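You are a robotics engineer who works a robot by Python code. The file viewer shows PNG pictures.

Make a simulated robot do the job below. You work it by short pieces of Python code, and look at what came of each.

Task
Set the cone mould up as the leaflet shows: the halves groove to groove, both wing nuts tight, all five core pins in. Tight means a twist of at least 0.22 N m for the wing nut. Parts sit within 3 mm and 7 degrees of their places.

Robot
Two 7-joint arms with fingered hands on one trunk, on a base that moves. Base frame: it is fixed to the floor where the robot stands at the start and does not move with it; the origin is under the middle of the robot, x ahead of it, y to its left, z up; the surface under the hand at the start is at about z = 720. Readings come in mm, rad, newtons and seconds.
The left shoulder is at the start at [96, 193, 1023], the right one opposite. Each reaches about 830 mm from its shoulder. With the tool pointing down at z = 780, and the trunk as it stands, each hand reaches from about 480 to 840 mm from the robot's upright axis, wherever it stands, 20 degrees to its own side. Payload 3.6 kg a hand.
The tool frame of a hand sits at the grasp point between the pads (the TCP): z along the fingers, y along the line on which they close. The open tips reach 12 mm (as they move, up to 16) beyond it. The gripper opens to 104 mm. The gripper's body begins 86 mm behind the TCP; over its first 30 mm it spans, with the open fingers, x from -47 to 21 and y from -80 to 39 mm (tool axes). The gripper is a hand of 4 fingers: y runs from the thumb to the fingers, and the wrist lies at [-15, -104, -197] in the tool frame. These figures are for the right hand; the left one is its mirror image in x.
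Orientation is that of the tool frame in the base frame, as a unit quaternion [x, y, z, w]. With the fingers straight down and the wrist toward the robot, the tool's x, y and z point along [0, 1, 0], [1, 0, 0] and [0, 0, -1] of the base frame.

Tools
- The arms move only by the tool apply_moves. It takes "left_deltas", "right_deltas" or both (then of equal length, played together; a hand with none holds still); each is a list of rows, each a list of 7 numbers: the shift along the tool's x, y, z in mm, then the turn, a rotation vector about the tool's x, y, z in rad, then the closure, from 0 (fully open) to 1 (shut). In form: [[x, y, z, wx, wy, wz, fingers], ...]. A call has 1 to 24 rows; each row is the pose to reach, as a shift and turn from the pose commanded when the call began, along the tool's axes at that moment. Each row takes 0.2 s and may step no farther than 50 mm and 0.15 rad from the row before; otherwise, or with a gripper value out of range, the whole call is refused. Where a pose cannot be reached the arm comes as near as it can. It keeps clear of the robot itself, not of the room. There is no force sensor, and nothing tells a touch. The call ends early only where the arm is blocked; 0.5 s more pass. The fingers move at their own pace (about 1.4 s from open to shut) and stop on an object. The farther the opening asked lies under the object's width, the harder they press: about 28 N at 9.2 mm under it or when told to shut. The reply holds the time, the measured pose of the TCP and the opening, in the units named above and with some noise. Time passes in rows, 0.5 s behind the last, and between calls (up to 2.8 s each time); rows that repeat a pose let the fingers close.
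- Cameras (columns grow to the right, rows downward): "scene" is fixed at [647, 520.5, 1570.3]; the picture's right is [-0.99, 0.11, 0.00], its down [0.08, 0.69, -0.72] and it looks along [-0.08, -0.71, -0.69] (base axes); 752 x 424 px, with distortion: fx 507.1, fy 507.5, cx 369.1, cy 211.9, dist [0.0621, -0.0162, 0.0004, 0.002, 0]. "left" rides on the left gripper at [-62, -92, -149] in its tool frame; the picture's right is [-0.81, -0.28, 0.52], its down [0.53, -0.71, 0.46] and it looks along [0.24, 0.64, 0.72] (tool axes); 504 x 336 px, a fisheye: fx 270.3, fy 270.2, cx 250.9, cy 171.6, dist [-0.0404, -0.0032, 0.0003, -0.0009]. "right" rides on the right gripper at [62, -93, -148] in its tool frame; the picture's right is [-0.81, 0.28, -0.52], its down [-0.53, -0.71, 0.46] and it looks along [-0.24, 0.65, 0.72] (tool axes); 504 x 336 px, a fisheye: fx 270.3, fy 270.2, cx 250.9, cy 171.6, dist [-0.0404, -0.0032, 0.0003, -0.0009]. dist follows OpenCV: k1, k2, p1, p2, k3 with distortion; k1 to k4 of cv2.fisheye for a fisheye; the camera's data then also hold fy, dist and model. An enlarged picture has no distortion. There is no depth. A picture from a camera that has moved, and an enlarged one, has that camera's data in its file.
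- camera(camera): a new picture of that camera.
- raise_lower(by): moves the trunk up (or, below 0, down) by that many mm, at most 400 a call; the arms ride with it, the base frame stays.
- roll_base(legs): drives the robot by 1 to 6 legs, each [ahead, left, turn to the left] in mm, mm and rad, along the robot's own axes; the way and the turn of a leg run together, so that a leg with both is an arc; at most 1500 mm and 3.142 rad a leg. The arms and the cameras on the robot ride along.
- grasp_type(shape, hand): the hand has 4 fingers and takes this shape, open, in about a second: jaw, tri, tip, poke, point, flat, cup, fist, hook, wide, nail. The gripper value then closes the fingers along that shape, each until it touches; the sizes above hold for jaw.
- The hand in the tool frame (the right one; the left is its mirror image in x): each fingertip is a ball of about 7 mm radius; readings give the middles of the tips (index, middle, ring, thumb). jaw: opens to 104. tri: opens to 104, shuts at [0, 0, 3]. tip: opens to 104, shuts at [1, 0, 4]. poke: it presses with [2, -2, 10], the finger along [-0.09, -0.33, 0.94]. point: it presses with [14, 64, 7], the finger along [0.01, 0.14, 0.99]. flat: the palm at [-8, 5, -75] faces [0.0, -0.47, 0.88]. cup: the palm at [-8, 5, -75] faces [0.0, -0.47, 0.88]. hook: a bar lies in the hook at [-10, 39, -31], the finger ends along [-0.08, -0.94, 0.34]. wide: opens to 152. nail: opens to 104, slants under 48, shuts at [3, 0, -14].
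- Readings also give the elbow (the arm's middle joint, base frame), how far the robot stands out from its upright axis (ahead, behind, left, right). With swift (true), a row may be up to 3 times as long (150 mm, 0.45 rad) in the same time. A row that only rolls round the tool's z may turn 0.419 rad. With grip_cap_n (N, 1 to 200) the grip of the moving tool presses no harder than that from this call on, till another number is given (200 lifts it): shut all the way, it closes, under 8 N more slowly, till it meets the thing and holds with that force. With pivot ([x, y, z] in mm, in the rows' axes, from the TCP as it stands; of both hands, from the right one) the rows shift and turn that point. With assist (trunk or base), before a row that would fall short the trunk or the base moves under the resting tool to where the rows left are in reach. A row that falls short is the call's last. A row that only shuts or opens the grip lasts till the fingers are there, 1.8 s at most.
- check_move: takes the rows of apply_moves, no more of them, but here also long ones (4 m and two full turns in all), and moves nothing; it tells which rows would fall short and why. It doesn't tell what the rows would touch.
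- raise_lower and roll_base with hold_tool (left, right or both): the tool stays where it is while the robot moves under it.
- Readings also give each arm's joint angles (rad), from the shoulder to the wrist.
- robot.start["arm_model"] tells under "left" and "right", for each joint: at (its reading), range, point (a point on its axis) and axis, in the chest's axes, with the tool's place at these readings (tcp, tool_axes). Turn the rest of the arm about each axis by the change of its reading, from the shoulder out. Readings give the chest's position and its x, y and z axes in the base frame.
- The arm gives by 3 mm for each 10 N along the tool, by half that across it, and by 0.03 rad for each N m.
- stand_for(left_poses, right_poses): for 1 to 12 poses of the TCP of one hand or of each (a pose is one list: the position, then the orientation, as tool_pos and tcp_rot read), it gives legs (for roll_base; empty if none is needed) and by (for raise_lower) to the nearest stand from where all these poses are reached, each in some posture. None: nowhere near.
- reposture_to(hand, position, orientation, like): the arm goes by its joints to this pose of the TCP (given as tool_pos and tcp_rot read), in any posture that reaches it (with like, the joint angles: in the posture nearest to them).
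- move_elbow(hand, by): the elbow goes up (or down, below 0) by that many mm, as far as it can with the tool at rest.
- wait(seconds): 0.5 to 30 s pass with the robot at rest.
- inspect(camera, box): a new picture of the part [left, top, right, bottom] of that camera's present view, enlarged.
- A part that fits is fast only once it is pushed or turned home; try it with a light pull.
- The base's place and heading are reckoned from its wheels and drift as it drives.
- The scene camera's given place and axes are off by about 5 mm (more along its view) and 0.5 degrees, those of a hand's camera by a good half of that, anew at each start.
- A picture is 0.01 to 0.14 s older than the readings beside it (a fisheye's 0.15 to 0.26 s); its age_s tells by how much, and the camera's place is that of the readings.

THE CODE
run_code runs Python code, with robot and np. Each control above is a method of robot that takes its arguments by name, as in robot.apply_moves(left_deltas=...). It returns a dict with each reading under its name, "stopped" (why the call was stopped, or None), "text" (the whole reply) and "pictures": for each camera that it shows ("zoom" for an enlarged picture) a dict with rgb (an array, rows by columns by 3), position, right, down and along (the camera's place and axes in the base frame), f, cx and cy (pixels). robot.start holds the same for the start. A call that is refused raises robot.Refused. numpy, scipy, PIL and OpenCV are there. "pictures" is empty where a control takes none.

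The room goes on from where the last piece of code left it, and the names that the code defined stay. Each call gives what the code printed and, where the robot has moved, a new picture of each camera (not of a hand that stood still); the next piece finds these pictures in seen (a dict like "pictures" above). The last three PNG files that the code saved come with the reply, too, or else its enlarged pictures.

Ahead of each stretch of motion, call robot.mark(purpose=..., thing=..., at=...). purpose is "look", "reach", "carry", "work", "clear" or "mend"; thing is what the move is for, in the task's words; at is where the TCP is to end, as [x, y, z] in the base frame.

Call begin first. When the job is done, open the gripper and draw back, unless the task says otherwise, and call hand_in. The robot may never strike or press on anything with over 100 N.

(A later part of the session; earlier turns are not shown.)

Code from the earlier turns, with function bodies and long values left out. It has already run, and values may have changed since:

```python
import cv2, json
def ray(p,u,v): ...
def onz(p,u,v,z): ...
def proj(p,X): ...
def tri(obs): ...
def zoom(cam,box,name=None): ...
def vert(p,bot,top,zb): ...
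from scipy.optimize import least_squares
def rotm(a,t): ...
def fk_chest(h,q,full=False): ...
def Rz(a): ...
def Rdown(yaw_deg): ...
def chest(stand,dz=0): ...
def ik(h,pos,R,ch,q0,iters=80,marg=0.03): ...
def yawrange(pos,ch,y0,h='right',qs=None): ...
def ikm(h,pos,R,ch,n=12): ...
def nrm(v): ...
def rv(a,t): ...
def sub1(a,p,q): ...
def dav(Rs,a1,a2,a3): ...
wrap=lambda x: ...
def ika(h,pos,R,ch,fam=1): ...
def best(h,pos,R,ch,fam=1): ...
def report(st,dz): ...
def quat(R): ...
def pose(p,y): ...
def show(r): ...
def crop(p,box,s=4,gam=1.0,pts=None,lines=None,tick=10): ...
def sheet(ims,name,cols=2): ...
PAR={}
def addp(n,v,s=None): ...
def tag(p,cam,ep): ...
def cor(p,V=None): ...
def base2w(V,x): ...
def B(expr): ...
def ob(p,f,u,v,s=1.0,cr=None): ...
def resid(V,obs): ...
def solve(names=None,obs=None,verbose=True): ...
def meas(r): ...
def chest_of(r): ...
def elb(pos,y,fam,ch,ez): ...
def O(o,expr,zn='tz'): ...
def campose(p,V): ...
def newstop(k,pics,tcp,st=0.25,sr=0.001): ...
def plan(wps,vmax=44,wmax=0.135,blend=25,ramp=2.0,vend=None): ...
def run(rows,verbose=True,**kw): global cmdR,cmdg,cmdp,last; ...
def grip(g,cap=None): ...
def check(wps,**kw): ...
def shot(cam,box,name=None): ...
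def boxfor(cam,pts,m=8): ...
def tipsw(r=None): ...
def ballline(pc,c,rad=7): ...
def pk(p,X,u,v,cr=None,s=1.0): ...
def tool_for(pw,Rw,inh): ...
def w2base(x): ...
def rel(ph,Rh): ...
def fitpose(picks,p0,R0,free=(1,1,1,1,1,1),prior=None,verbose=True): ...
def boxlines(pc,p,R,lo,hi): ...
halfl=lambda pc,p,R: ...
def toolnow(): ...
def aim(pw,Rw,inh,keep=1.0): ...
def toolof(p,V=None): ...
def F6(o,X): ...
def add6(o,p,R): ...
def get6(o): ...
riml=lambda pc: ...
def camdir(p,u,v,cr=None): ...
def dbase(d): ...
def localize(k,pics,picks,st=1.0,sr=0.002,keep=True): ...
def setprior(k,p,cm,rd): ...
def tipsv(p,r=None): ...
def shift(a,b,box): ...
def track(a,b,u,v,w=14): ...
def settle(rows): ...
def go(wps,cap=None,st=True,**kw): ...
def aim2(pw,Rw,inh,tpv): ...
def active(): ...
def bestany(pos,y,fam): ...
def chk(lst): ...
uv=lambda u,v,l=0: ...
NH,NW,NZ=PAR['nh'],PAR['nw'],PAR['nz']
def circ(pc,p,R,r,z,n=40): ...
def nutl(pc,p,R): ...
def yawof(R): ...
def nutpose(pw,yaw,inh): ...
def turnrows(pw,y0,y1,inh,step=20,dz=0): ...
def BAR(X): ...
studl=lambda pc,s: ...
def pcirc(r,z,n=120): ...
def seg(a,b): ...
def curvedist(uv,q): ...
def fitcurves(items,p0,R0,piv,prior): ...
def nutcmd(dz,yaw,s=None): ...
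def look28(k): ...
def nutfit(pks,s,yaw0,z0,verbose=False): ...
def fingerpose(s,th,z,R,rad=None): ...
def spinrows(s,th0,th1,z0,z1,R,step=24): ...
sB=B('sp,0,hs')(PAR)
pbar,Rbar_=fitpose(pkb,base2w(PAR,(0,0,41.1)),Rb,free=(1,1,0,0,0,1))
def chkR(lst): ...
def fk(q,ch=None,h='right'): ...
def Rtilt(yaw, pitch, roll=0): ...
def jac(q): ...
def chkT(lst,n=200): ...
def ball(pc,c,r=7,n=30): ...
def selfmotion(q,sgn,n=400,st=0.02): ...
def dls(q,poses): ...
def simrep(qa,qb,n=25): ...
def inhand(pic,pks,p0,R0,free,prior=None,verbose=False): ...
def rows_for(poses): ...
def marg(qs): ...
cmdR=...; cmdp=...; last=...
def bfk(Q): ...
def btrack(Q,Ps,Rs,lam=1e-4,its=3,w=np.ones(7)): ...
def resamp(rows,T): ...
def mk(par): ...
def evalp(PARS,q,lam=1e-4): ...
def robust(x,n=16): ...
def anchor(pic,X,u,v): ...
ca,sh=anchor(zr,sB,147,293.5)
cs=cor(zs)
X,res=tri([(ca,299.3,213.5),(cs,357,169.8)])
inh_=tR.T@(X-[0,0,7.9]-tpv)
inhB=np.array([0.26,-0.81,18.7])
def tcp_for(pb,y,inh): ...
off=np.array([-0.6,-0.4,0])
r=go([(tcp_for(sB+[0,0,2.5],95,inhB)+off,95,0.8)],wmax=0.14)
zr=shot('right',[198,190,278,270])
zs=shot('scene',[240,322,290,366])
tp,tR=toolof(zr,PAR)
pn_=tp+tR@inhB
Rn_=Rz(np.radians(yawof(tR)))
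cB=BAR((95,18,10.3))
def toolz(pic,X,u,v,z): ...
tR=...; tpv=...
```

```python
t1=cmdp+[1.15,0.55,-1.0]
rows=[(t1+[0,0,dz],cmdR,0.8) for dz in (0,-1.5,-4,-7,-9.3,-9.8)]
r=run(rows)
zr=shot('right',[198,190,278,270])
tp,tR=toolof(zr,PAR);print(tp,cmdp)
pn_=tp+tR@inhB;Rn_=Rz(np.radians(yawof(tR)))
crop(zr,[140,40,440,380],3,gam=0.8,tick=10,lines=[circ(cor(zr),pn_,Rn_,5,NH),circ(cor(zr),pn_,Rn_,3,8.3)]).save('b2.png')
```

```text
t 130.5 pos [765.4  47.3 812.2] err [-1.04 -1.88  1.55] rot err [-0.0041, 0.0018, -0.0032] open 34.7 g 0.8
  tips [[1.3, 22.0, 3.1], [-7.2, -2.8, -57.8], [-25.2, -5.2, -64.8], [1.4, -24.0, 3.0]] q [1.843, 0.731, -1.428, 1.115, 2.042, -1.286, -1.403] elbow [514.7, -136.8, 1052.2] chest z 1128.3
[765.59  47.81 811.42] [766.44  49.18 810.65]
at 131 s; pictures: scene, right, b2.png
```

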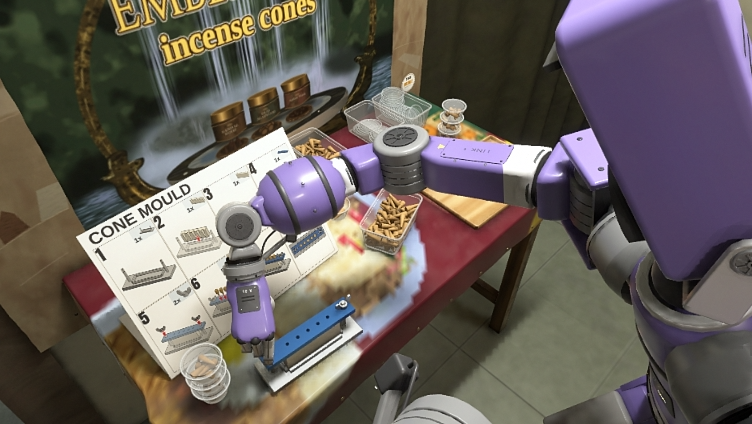

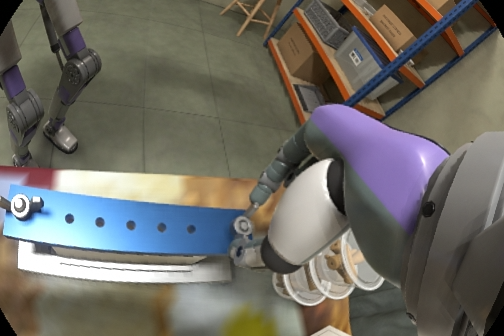

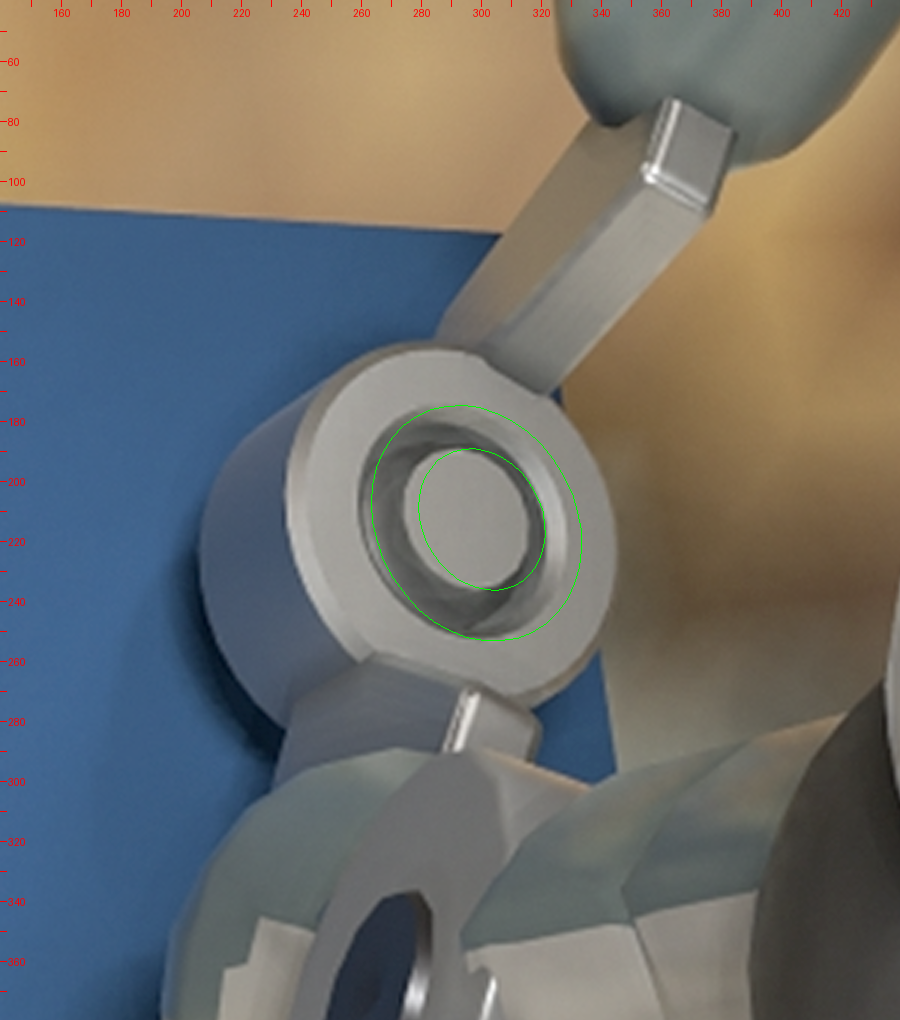

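```python
def prof(total,vmax,r0=(0.35,0.8),r1=(0.7,0.3,0.08)):
    for n in range(0,40):
        v=np.r_[r0,np.ones(n),r1]
        if v.sum()*vmax>=abs(total):break
    return np.cumsum(v)/v.sum()*total
def roll(p,y0,total,g,vmax=17,**k): return [(np.array(p,float),Rdown(y0+a),g) for a in prof(total,vmax,**k)]
robot.mark(purpose='work',thing='second wing nut',at=[766,48,810])
pB=np.r_[765.6,48.2,810.4]
rows=[(pB,Rdown(94),0.8)]+roll(pB,94,-179,0.8);print(len(rows))
r=run(rows,grip_cap_n=10)
zr=shot('right',[198,190,278,270]);zs=shot('scene',[245,332,290,372])
crop(zr,[140,40,440,380],2,gam=0.8,tick=10).save('b2.png')
crop(zs,[200,20,560,400],3,gam=0.8,tick=10,lines=studl(cor(zs),sB)[:1]+nutl(cor(zs),sB+[0,0,-9],Rz(np.radians(-85)))).save('b1.png')
```

```text
15
t 133.9 pos [766.   48.9 810.8] err [0.4 0.7 0.4] rot err [0.0022, -0.0039, 0.0008] open 34.8 g 0.8
  tips [[-0.2, 23.0, 3.5], [-8.4, -3.3, -59.0], [-25.1, -4.3, -64.1], [1.3, -23.2, 1.8]] q [1.901, 0.482, -1.583, 1.421, 0.967, -1.918, 2.4] elbow [556.9, -66.6, 1053.0] chest z 1128.7
at 134 s; pictures: scene, right, b2.png, b1.png
```

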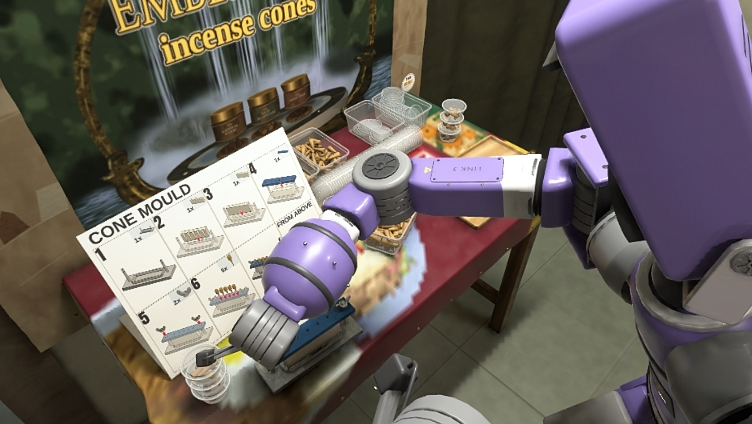

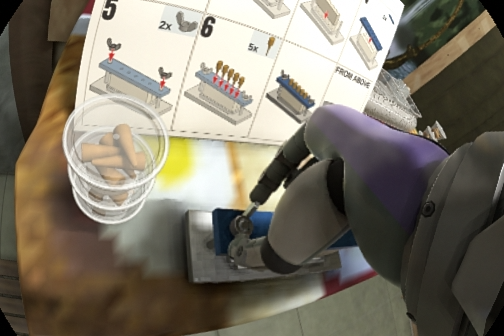

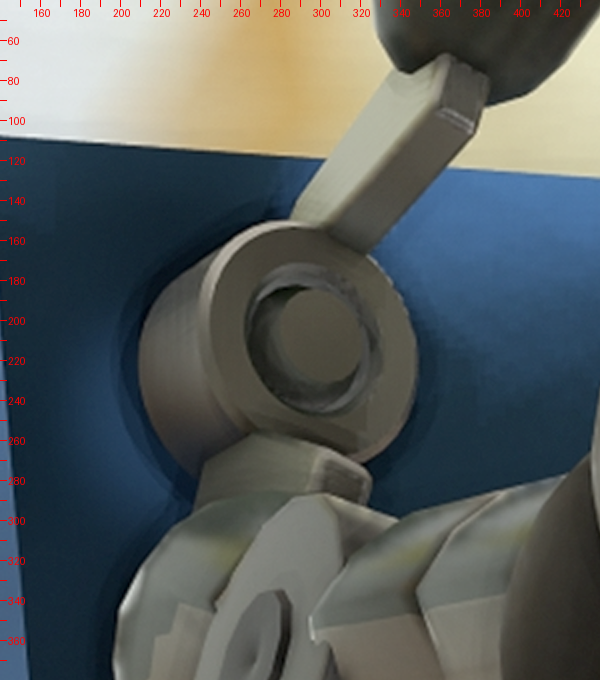

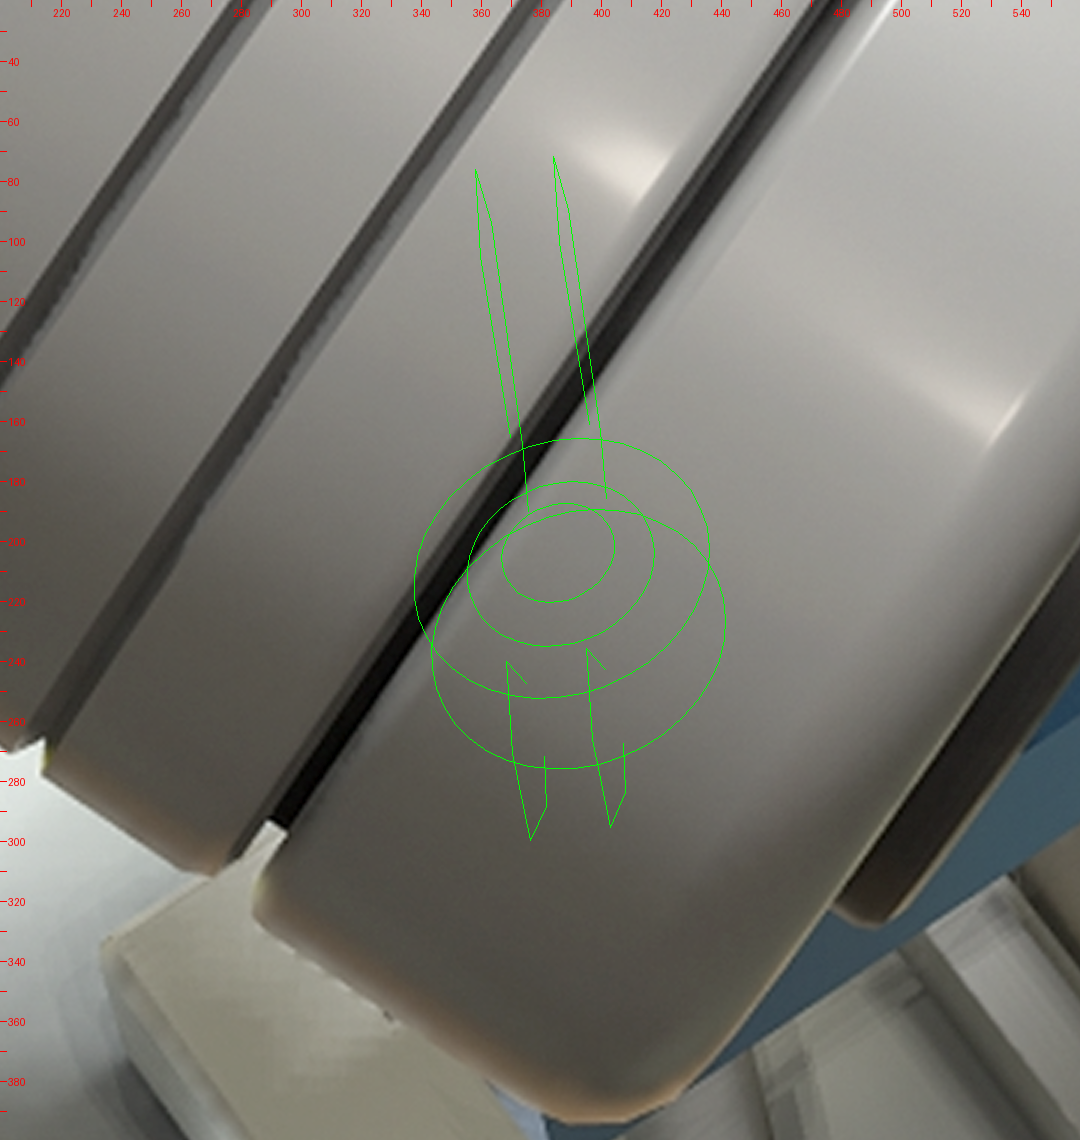

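```python
def back(p,y0,y1,dz,go_=0.5):
    rows=[(np.array(p,float),Rdown(y0),go_)]+roll(p,y0,y1-y0,go_,vmax=23.9,r0=(0.5,),r1=(0.65,0.25))
    rows[-1]=(rows[-1][0]+[0,0,dz],)+rows[-1][1:];return rows
rows=back(pB,-85,97,-0.8);pB=rows[-1][0];rows+=[(pB,Rdown(97),0.8)];print(len(rows))
r=run(rows,grip_cap_n=10)
zr=shot('right',[198,190,278,270])
crop(zr,[140,40,440,380],3,gam=0.8,tick=10).save('b2.png')
```

```text
12
t 139.0 pos [766.   48.6 809.5] err [ 0.4  0.4 -0.1] rot err [-0.0041, 0.0018, 0.0019] open 30.1 g 0.8
  tips [[-0.1, 21.5, 3.9], [-8.3, -2.6, -53.5], [-25.5, -7.1, -61.0], [0.5, -24.6, 2.8]] q [1.878, 0.717, -1.503, 1.084, 2.103, -1.285, -1.466] elbow [518.4, -128.1, 1059.9] chest z 1128.8
at 139 s; pictures: scene, right, b2.png
```

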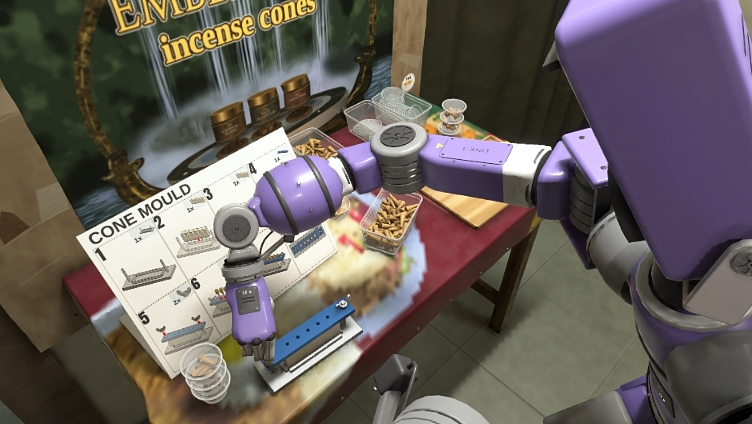

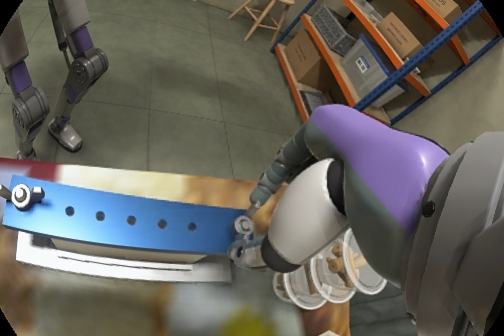

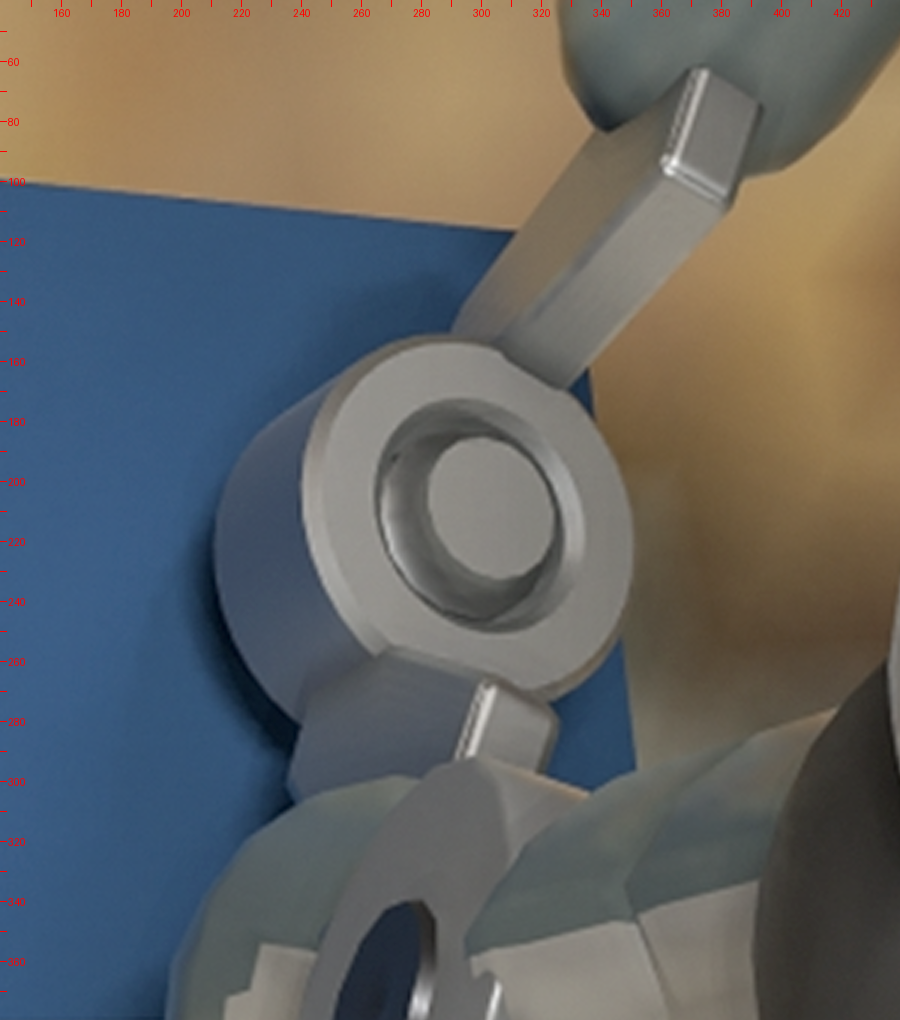

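```python
def cycle(p,y1=97,y0=-85,close=True,cap=10,vmax=18.5,ret=True):
    p=np.array(p,float);rows=[]
    if close: rows+=[(p+[0,0,0.05],Rdown(y1+0.2),0.8),(p,Rdown(y1),0.8)]
    rows+=roll(p,y1,y0-y1,0.8,vmax=vmax,r0=(0.35,0.8),r1=(0.65,0.2))
    if ret:
        b=back(p,y0,y1,-0.73);b[0]=(b[0][0]+[0,0,0.05],Rdown(y0-0.1),b[0][2]);rows+=b
    return rows
rows=cycle(pB,close=False);print(len(rows));r=run(rows,grip_cap_n=10);pB=cmdp.copy()
z1=shot('right',[198,190,278,270])
rows=cycle(pB);print(len(rows))
crop(z1,[140,20,440,380],2,gam=0.8,tick=10).save('b2.png')
```

```text
23
t 144.4 pos [765.5  48.8 809. ] err [-0.1   0.6   0.13] rot err [0.0077, 0.0045, -0.0021] open 51.1 g 0.5
  tips [[-0.2, 32.4, 4.7], [-9.1, -4.3, -47.2], [-25.0, -7.0, -56.8], [-0.4, -34.1, 2.3]] q [1.848, 0.717, -1.45, 1.082, 2.075, -1.302, -1.463] elbow [520.2, -132.2, 1054.0] chest z 1128.8
25
at 144 s; pictures: scene, right, b2.png
```

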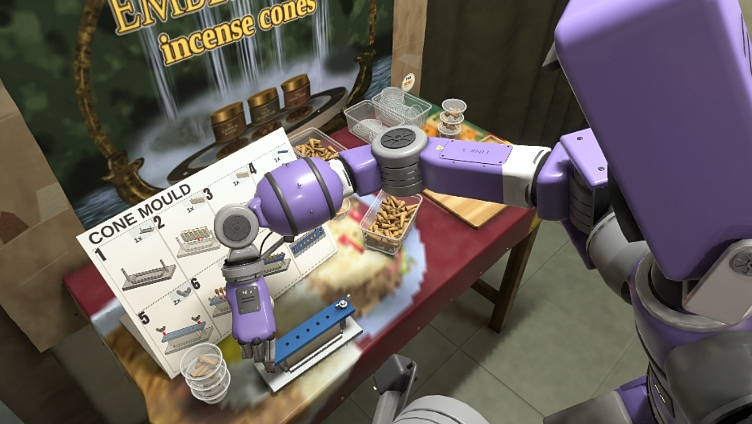

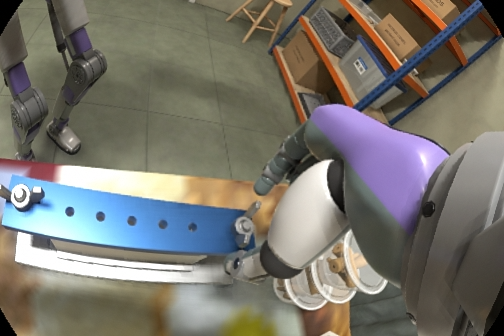

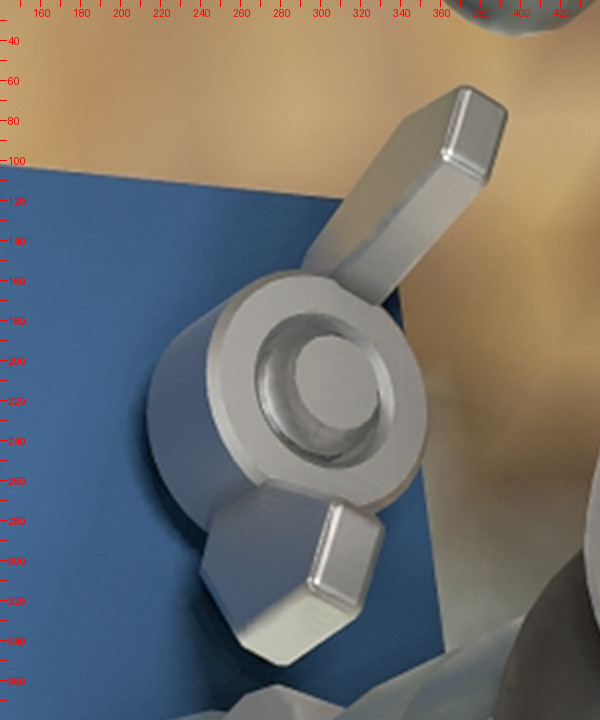

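```python
def match(ref,pic,box,m=40):
    l,t,r_,b=box;g=lambda x:cv2.GaussianBlur(cv2.cvtColor(x['rgb'],cv2.COLOR_RGB2GRAY),(0,0),1.0)
    T=g(ref)[t:b,l:r_];l2,t2=max(l-m,0),max(t-m,0);S=g(pic)[t2:b+m,l2:r_+m]
    res=cv2.matchTemplate(S,T,cv2.TM_CCOEFF_NORMED);_,v,_,loc=cv2.minMaxLoc(res);return loc[0]+l2-l,loc[1]+t2-t,round(v,2)
ZS=[z1];nB=2
for k in range(4):
    rows=cycle(pB,vmax=20);assert len(rows)<=24
    r=run(rows,verbose=False,grip_cap_n=10);pB=cmdp.copy();nB+=1
    z=shot('right',[198,190,278,270]);ZS.append(z)
    a=match(z1,z,(350,70,395,125));b=match(z1,z,(285,262,335,330));print(nB,r['time'],r['stopped'],a,b,r['right_elbow'],r['right_joint angles'])
    if r['stopped'] or max(abs(a[0]),abs(a[1]),abs(b[0]),abs(b[1]))>12 or min(a[2],b[2])<0.7: break
sheet([crop(z,[180,40,420,370],2,gam=0.8,tick=10) for z in ZS[1:]],'b2.png',cols=4)
```

```text
Traceback (most recent call last):
  File "code131", line 8, in <module>
    rows=cycle(pB,vmax=20);assert len(rows)<=24
                                  ^^^^^^^^^^^^^
AssertionError
at 144 s; pictures: none, as the robot has not moved
```

```python
print([len(cycle(pB,vmax=v)) for v in (20,20.3,21)])
for k in range(4):
    rows=cycle(pB,vmax=20.3);assert len(rows)<=24
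    r=run(rows,verbose=False,grip_cap_n=10);pB=cmdp.copy();nB+=1
    z=shot('right',[198,190,278,270]);ZS.append(z)
    a=match(z1,z,(350,70,395,125));b=match(z1,z,(285,262,335,330));print(nB,r['time'],r['stopped'],a,b,r['right_elbow'],r['right_joint angles'])
    if r['stopped'] or max(abs(a[0]),abs(a[1]),abs(b[0]),abs(b[1]))>12 or min(a[2],b[2])<0.7: break
sheet([crop(z,[180,40,420,370],2,gam=0.8,tick=10) for z in ZS[1:]],'b2.png',cols=4)
```

```text
[25, 24, 24]
3 150.3 None (21, -34, 0.47) (20, 12, 0.2) [518.3, -133.1, 1055.8] [1.873, 0.721, -1.494, 1.087, 2.1, -1.285, -1.466]
at 150 s; pictures: scene, b2.png
```

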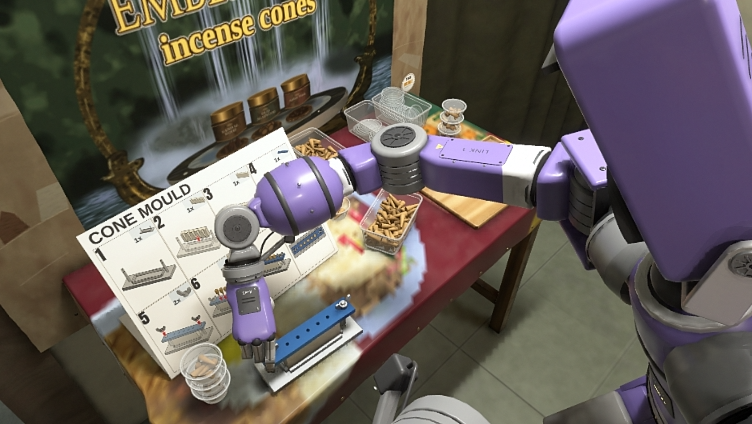

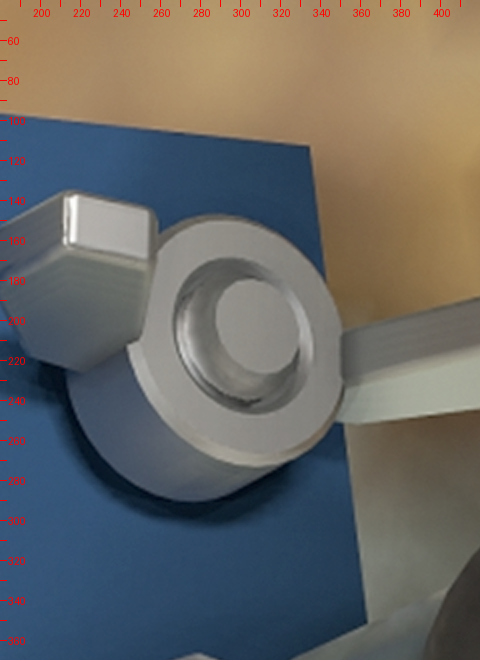

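```python
zz=shot('right',[198,190,288,280]);print(last['right_fingertips'],last['right_opening'])
def nutmeas(pic,stud,suv,pks,yaw0,z0,ztool=None):
    tpv,tR=toolz(pic,stud,*suv,ztool or cmdp[2]);c=dict(cor(pic));c['position']=c['position']+tpv-toolof(pic,PAR)[0]
    def F(x): return np.concatenate([proj(c,stud+[0,0,x[0]]+Rz(np.radians(x[1]))@np.array(X))[0]-(u,v) for X,u,v in pks])
    s=least_squares(F,[z0,yaw0]);return s.x,np.round(s.fun,1),tpv,c
x,res,tpv,c=nutmeas(ZS[-1],sB,(307.5,203),[((0,0,7.9),302,207.5),((15.25,0,19.3),235,153.5)],190,-10.3);print(x,res,tpv-cmdp)
x1,res,tpv,c1=nutmeas(z1,sB,(308,210.3),[((0,0,7.9),302.3,214.3),((15.25,0,19.3),377,87),((-15.25,0,19.3),313.5,297)],97,-9.7,808.87);print(x1,res,tpv)
sheet([crop(ZS[-1],[150,60,490,340],3,gam=0.8,tick=10,lines=nutl(c,sB+[0,0,x[0]],Rz(np.radians(x[1])))+studl(c,sB)[:1])],'b2.png')
```

```text
[[-0.2, 32.4, 4.7], [-9.1, -4.3, -47.2], [-25.3, -6.8, -55.2], [-0.4, -34.1, 2.3]] 51.7
[ -9.42 207.09] [-0.7 -0.6  0.3  0. ] [ 0.83  0.74 -0.  ]
[-9.92 97.59] [-2.5  1.2  2.5 -3.8 -0.9  1.9] [765.74  49.23 808.87]
at 150 s; pictures: b2.png
```

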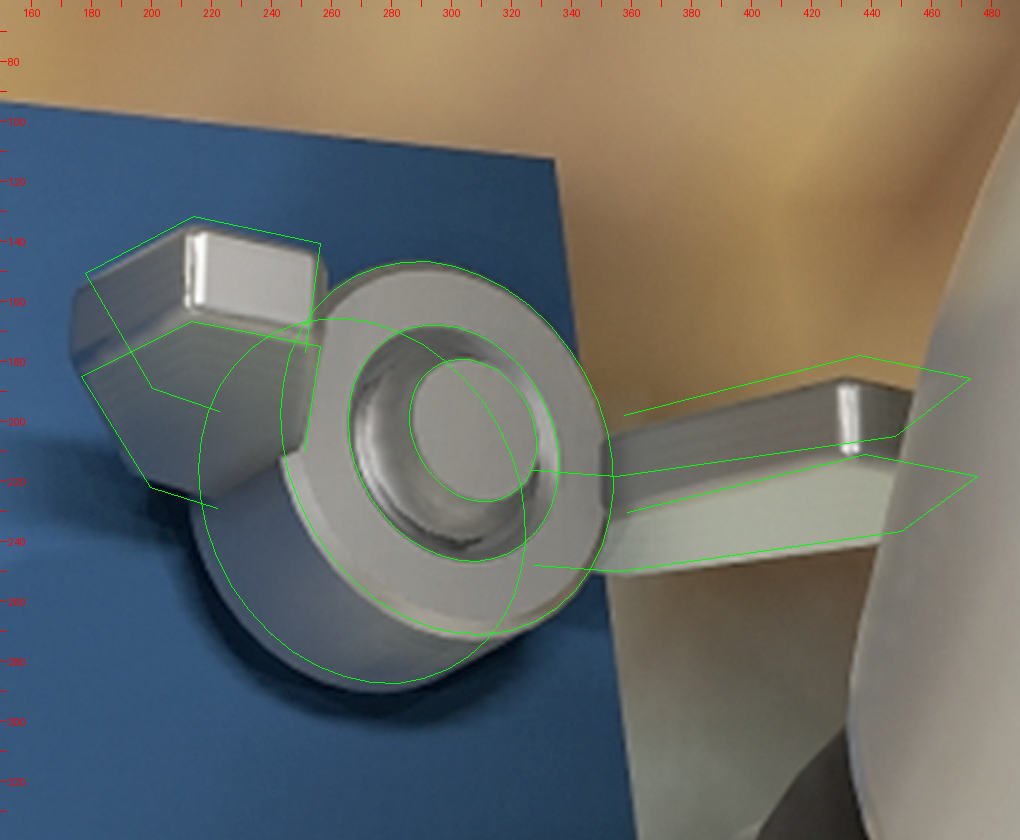

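```python
def pushcycle(p,y1,y0,yb,gin=0.82,gout=0.48,dz=-0.73,ret=True):
    p=np.array(p,float);rows=[(p,Rdown(y1+0.3),gin)]
    rows+=roll(p,y1,y0-y1,gin,vmax=23.5,r0=(0.15,0.55),r1=(0.65,0.25))
    if ret:
        rows+=[(p,Rdown(y0+1),gout)]+roll(p,y0+1,yb-y0-1,gout,vmax=23.9,r0=(0.4,),r1=(0.7,0.28))
        rows[-1]=(rows[-1][0]+[0,0,dz],)+rows[-1][1:]
    return rows
pB=np.array([765.3,47.9,808.4])
rows=pushcycle(pB,97,-85,106);print(len(rows))
r=run(rows,grip_cap_n=10);pB=cmdp.copy()
z4=shot('right',[198,190,278,270]);crop(z4,[150,40,490,380],3,gam=0.8,tick=10).save('b2.png')
```

```text
23
t 155.7 pos [764.8  49.6 808.7] err [-0.5   1.7   1.03] rot err [0.0059, 0.0008, 0.0017] open 54.8 g 0.48
  tips [[-1.0, 35.4, 3.2], [-8.8, -3.8, -46.6], [-25.3, -6.8, -55.2], [1.0, -35.0, 3.2]] q [1.887, 0.649, -1.497, 0.972, 2.114, -1.408, -1.63] elbow [531.2, -110.2, 1055.9] chest z 1126.7
at 156 s; pictures: scene, right, b2.png
```

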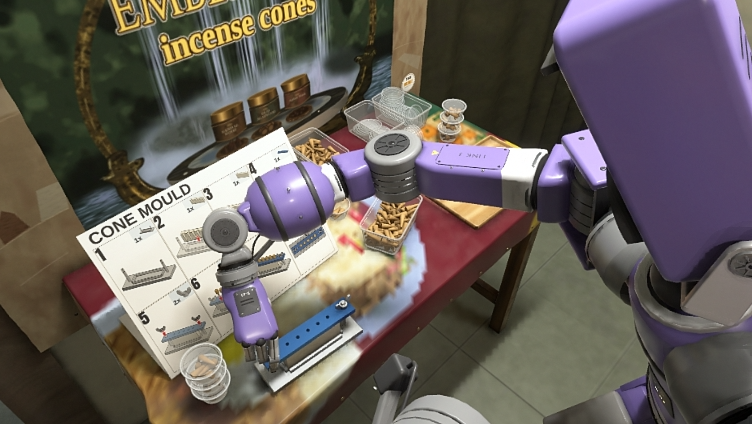

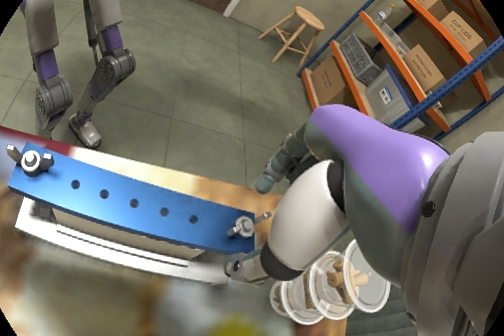

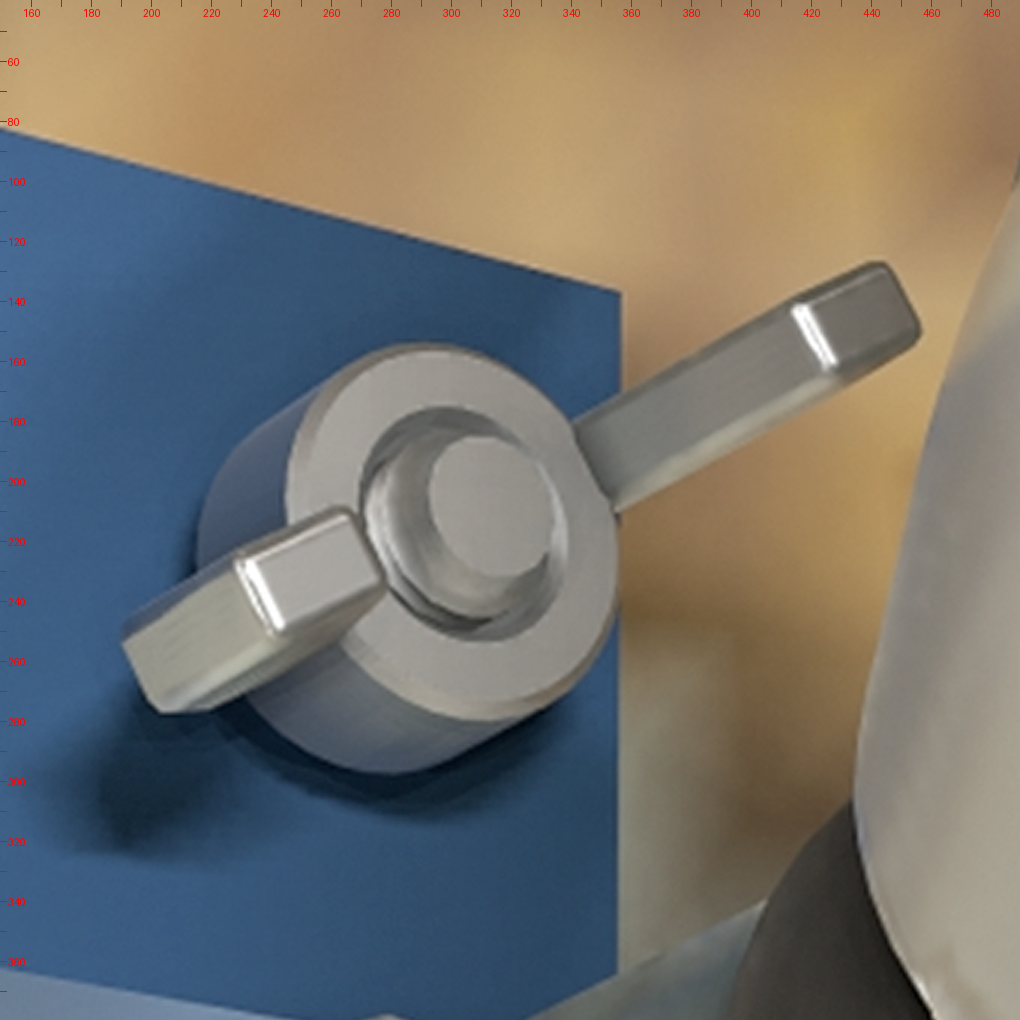

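```python
x,res,tpv,c=nutmeas(z4,sB,(313,208),[((0,0,7.9),303.7,214),((15.25,0,19.3),436,144.5),((-15.25,0,19.3),252.5,229.5)],64,-10.6);print(x,res,tpv-cmdp)
ZS=[z4]
for k in range(3):
    rows=pushcycle(pB,106,-85,106);assert len(rows)<=24
    r=run(rows,verbose=False,grip_cap_n=10);pB=cmdp.copy()
    z=shot('right',[198,190,278,270]);ZS.append(z)
    a=match(z4,z,(408,122,460,170));b=match(z4,z,(222,205,282,255));print(r['time'],r['stopped'],a,b,r['right_elbow'],r['right_joint angles'])
    if r['stopped'] or max(abs(a[0]),abs(a[1]),abs(b[0]),abs(b[1]))>16 or min(a[2],b[2])<0.6: break
sheet([crop(z,[180,100,470,320],3,gam=0.8,tick=10) for z in ZS],'b2.png',cols=2)
```

```text
[-10.59  66.7 ] [-1.7  0.8  2.4 -0.4 -0.2  0.8] [ 0.19  1.4  -0.  ]
161.3 None (10, 5, 0.95) (7, -5, 0.95) [532.6, -110.4, 1057.8] [1.878, 0.646, -1.496, 0.96, 2.115, -1.412, -1.644]
166.9 None (0, -17, 0.94) (12, 1, 0.87) [532.6, -114.6, 1058.3] [1.894, 0.653, -1.529, 0.972, 2.136, -1.391, -1.641]
at 167 s; pictures: scene, b2.png
```

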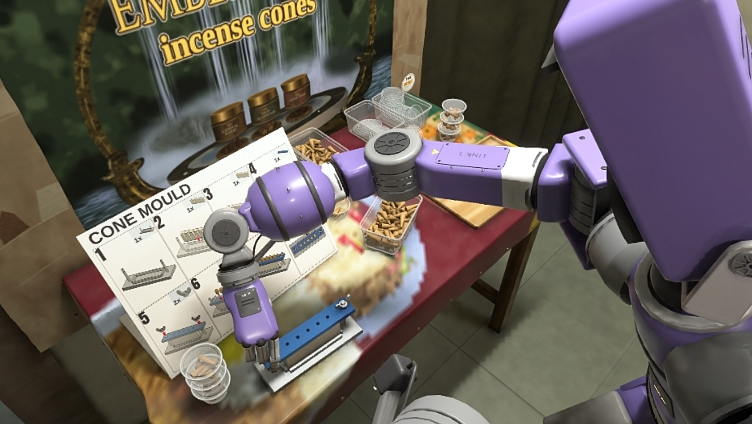

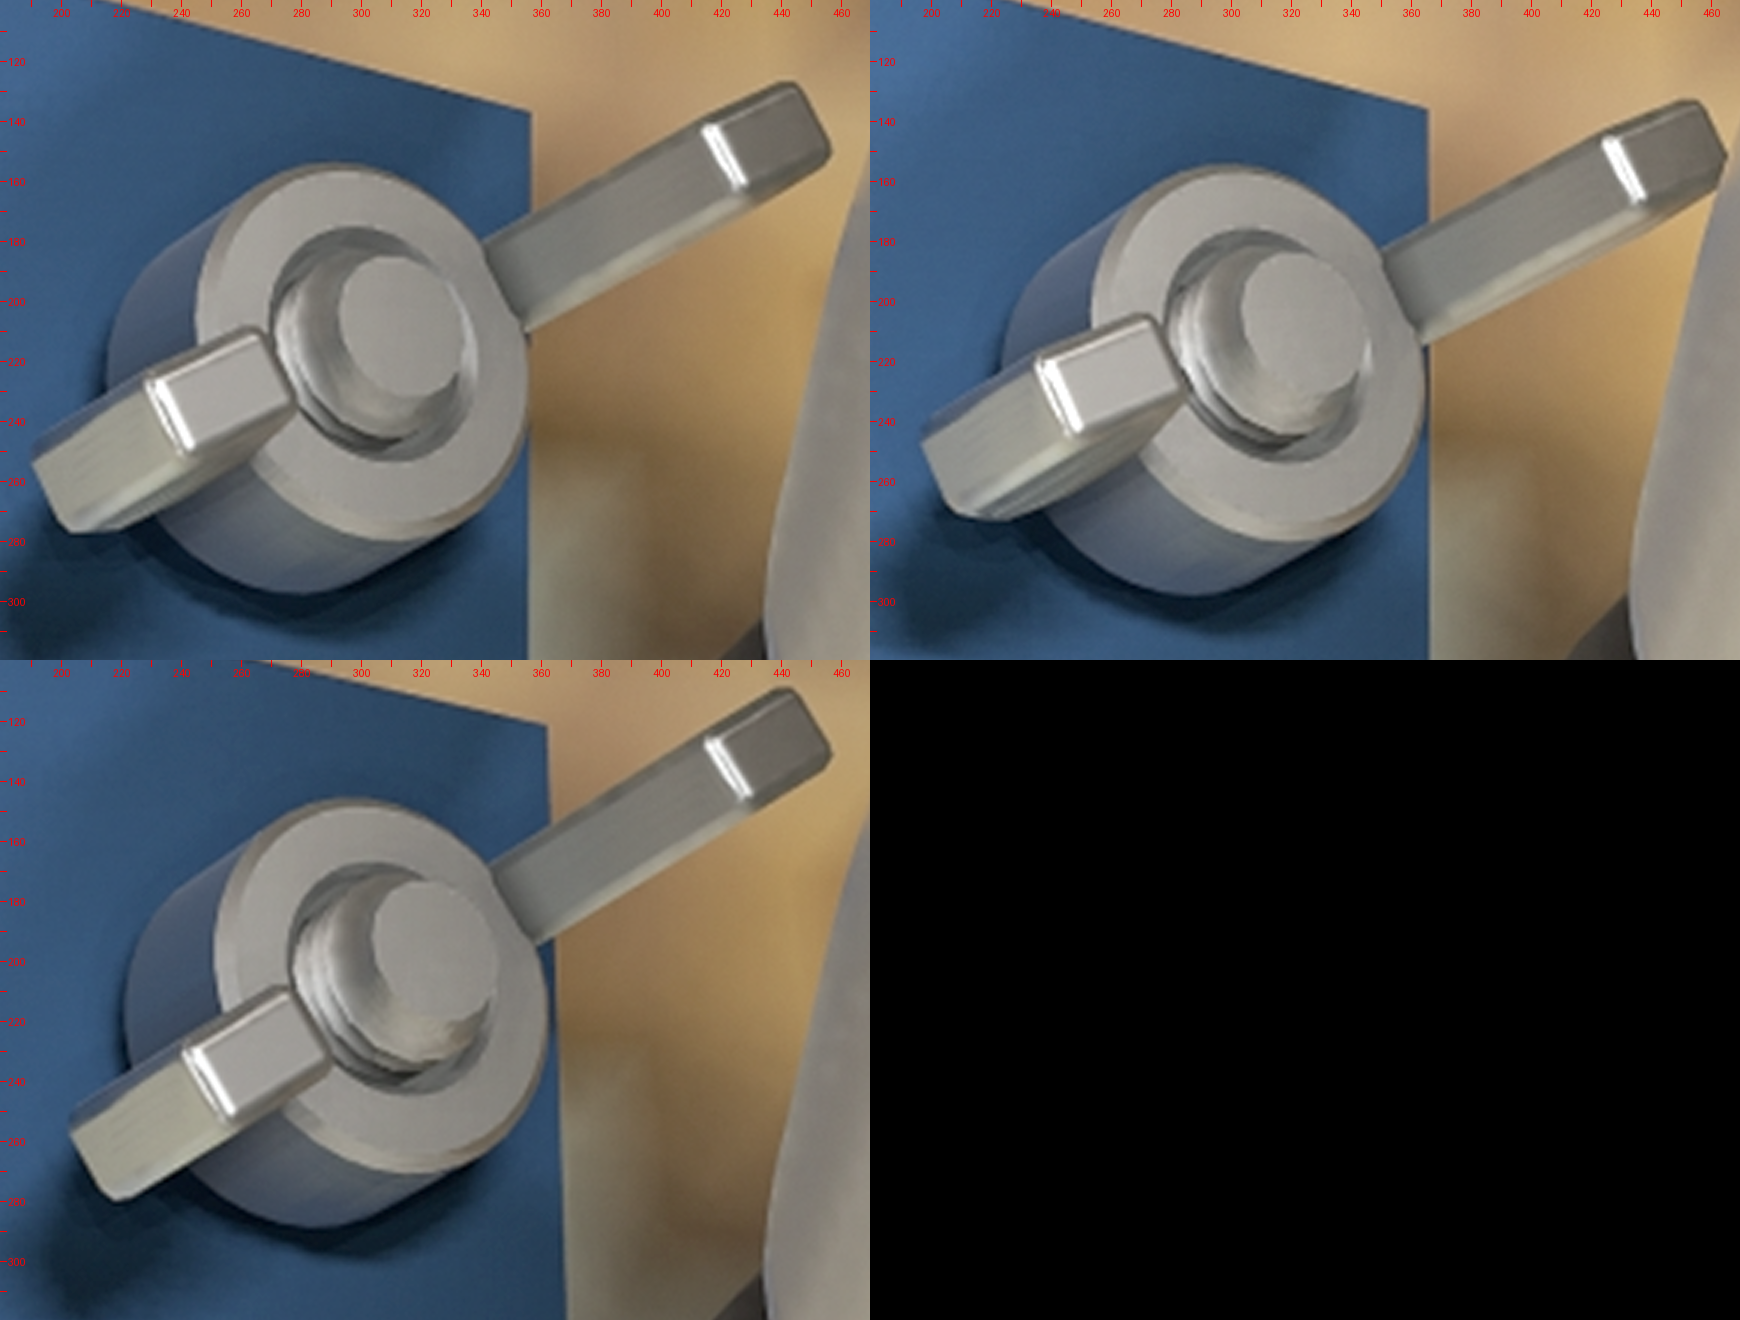

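```python
x,res,tpv,c=nutmeas(ZS[-1],sB,(325,196),[((0,0,7.9),309.3,205.5),((15.25,0,19.3),436.5,128),((-15.25,0,19.3),265,230)],70,-12);print(x,res,tpv-cmdp,cmdp)
if x[0]>-12.6:
    pB=np.r_[765.3,47.9,cmdp[2]]
    rows=pushcycle(pB,106,-85,106)
    r=run(rows,grip_cap_n=10);pB=cmdp.copy()
    z=shot('right',[198,190,278,270]);ZS.append(z)
    crop(z,[170,80,480,340],4,gam=0.8,tick=10).save('b2.png')
```

```text
[-12.    71.17] [-1.2  1.1  2.3 -0.6 -0.4  0.9] [ 0.21 -0.08  0.  ] [765.3   47.9  806.21]
t 172.5 pos [765.5  48.3 806.1] err [0.2  0.4  0.62] rot err [0.0042, -0.0014, -0.0022] open 54.1 g 0.48
  tips [[0.5, 34.1, 4.1], [-7.4, -2.9, -46.4], [-26.0, -7.4, -56.1], [1.0, -35.0, 3.2]] q [1.89, 0.651, -1.529, 0.967, 2.135, -1.393, -1.642] elbow [535.9, -112.6, 1057.1] chest z 1127.7
at 172 s; pictures: scene, b2.png
```

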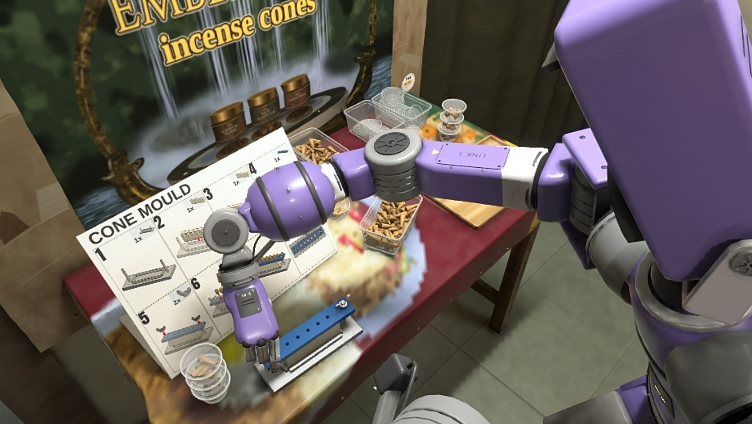

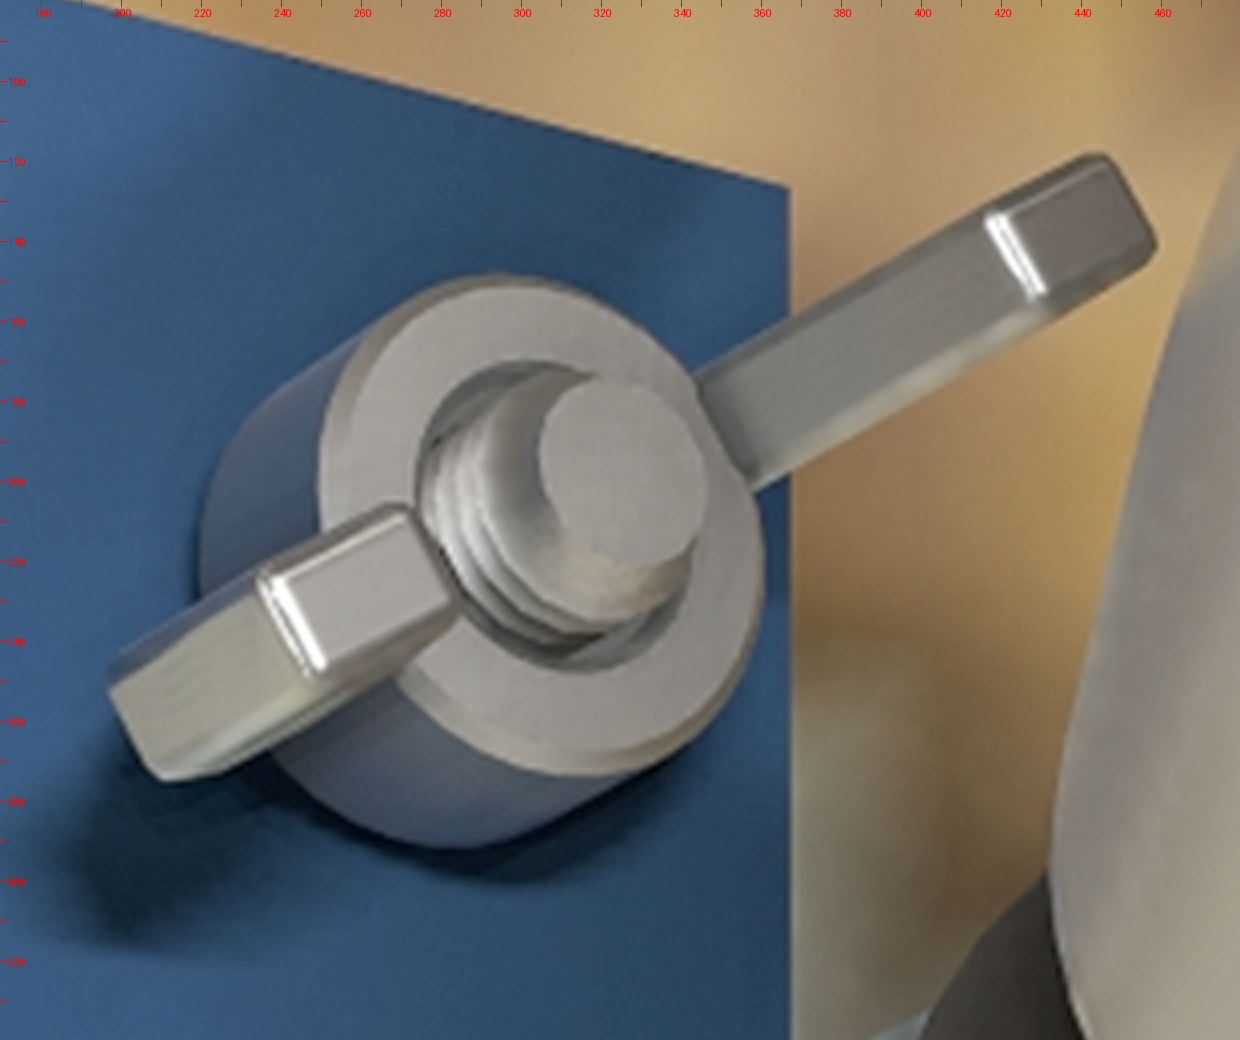

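```python
x,res,tpv,c=nutmeas(ZS[-1],sB,(325.3,198),[((0,0,7.9),307.5,209),((15.25,0,19.3),438.5,137),((-15.25,0,19.3),260,226.5)],69,-12.7);print(x,res,tpv-cmdp,cmdp)
X,rs=tri([(ca,235,281),(cs,296,301.5)]);print('corner rel stud',X-sB,(X-sB)@Rbar_,rs)
for zb in (-13.5,-14,-14.5,-15):
    print(zb,(onz(c,367,126.5,sB[2]+zb)-sB)@Rbar_,(onz(ca,235,281,sB[2]+zb)-sB)@Rbar_,(onz(cs,296,301.5,sB[2]+zb)-sB)@Rbar_)
```

```text
[-12.43  68.  ] [-0.9  0.6  2.8 -0.7 -1.3  1.4] [ 0.2   0.64 -0.  ] [765.3   47.9  805.48]
corner rel stud [ 22.13  -6.77 -14.51] [ 14.74 -17.84 -14.51] [0.2, 0.2]
-13.5 [ 14.27  18.16 -13.5 ] [ 14.15 -17.24 -13.5 ] [ 14.98 -17.46 -13.5 ]
-14 [ 14.58  18.43 -14.  ] [ 14.4  -17.43 -14.  ] [ 14.88 -17.76 -14.  ]
-14.5 [ 14.89  18.7  -14.5 ] [ 14.64 -17.63 -14.5 ] [ 14.78 -18.07 -14.5 ]
-15 [ 15.21  18.96 -15.  ] [ 14.89 -17.83 -15.  ] [ 14.68 -18.37 -15.  ]
at 172 s; pictures: none, as the robot has not moved
```

```python
pB=np.r_[765.3,47.9,805.9]
rows=pushcycle(pB,106,-85,106,dz=-0.62)
r=run(rows,verbose=False,grip_cap_n=10);pB=cmdp.copy()
z=shot('right',[198,190,278,270]);ZS.append(z)
a=match(ZS[-2],z,(410,115,460,165));b=match(ZS[-2],z,(228,202,288,252));print(r['time'],r['stopped'],a,b)
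if not r['stopped'] and max(map(abs,a[:2]+b[:2]))<24 and min(a[2],b[2])>0.6:
    rows=pushcycle(pB,106,-85,106,ret=False)
    r=run(rows,grip_cap_n=10)
z5=shot('right',[198,190,278,270])
sheet([crop(z,[170,80,480,340],3,gam=0.8,tick=10),crop(z5,[170,80,480,340],3,gam=0.6,tick=10)],'b2.png')
```

```text
178.3 None (5, 8, 0.96) (0, -2, 0.94)
t 181.4 pos [765.9  50.  806.5] err [0.6  2.1  1.22] rot err [0.0002, -0.004, -0.0052] open 15.0 g 0.82
  tips [[0.5, 11.8, 2.8], [-8.2, -3.4, -48.3], [-24.1, -6.7, -56.8], [-2.3, -17.3, 3.0]] q [1.922, 0.475, -1.632, 1.408, 0.998, -1.888, 2.421] elbow [554.7, -63.8, 1059.2] chest z 1128.9
at 181 s; pictures: scene, right, b2.png
```

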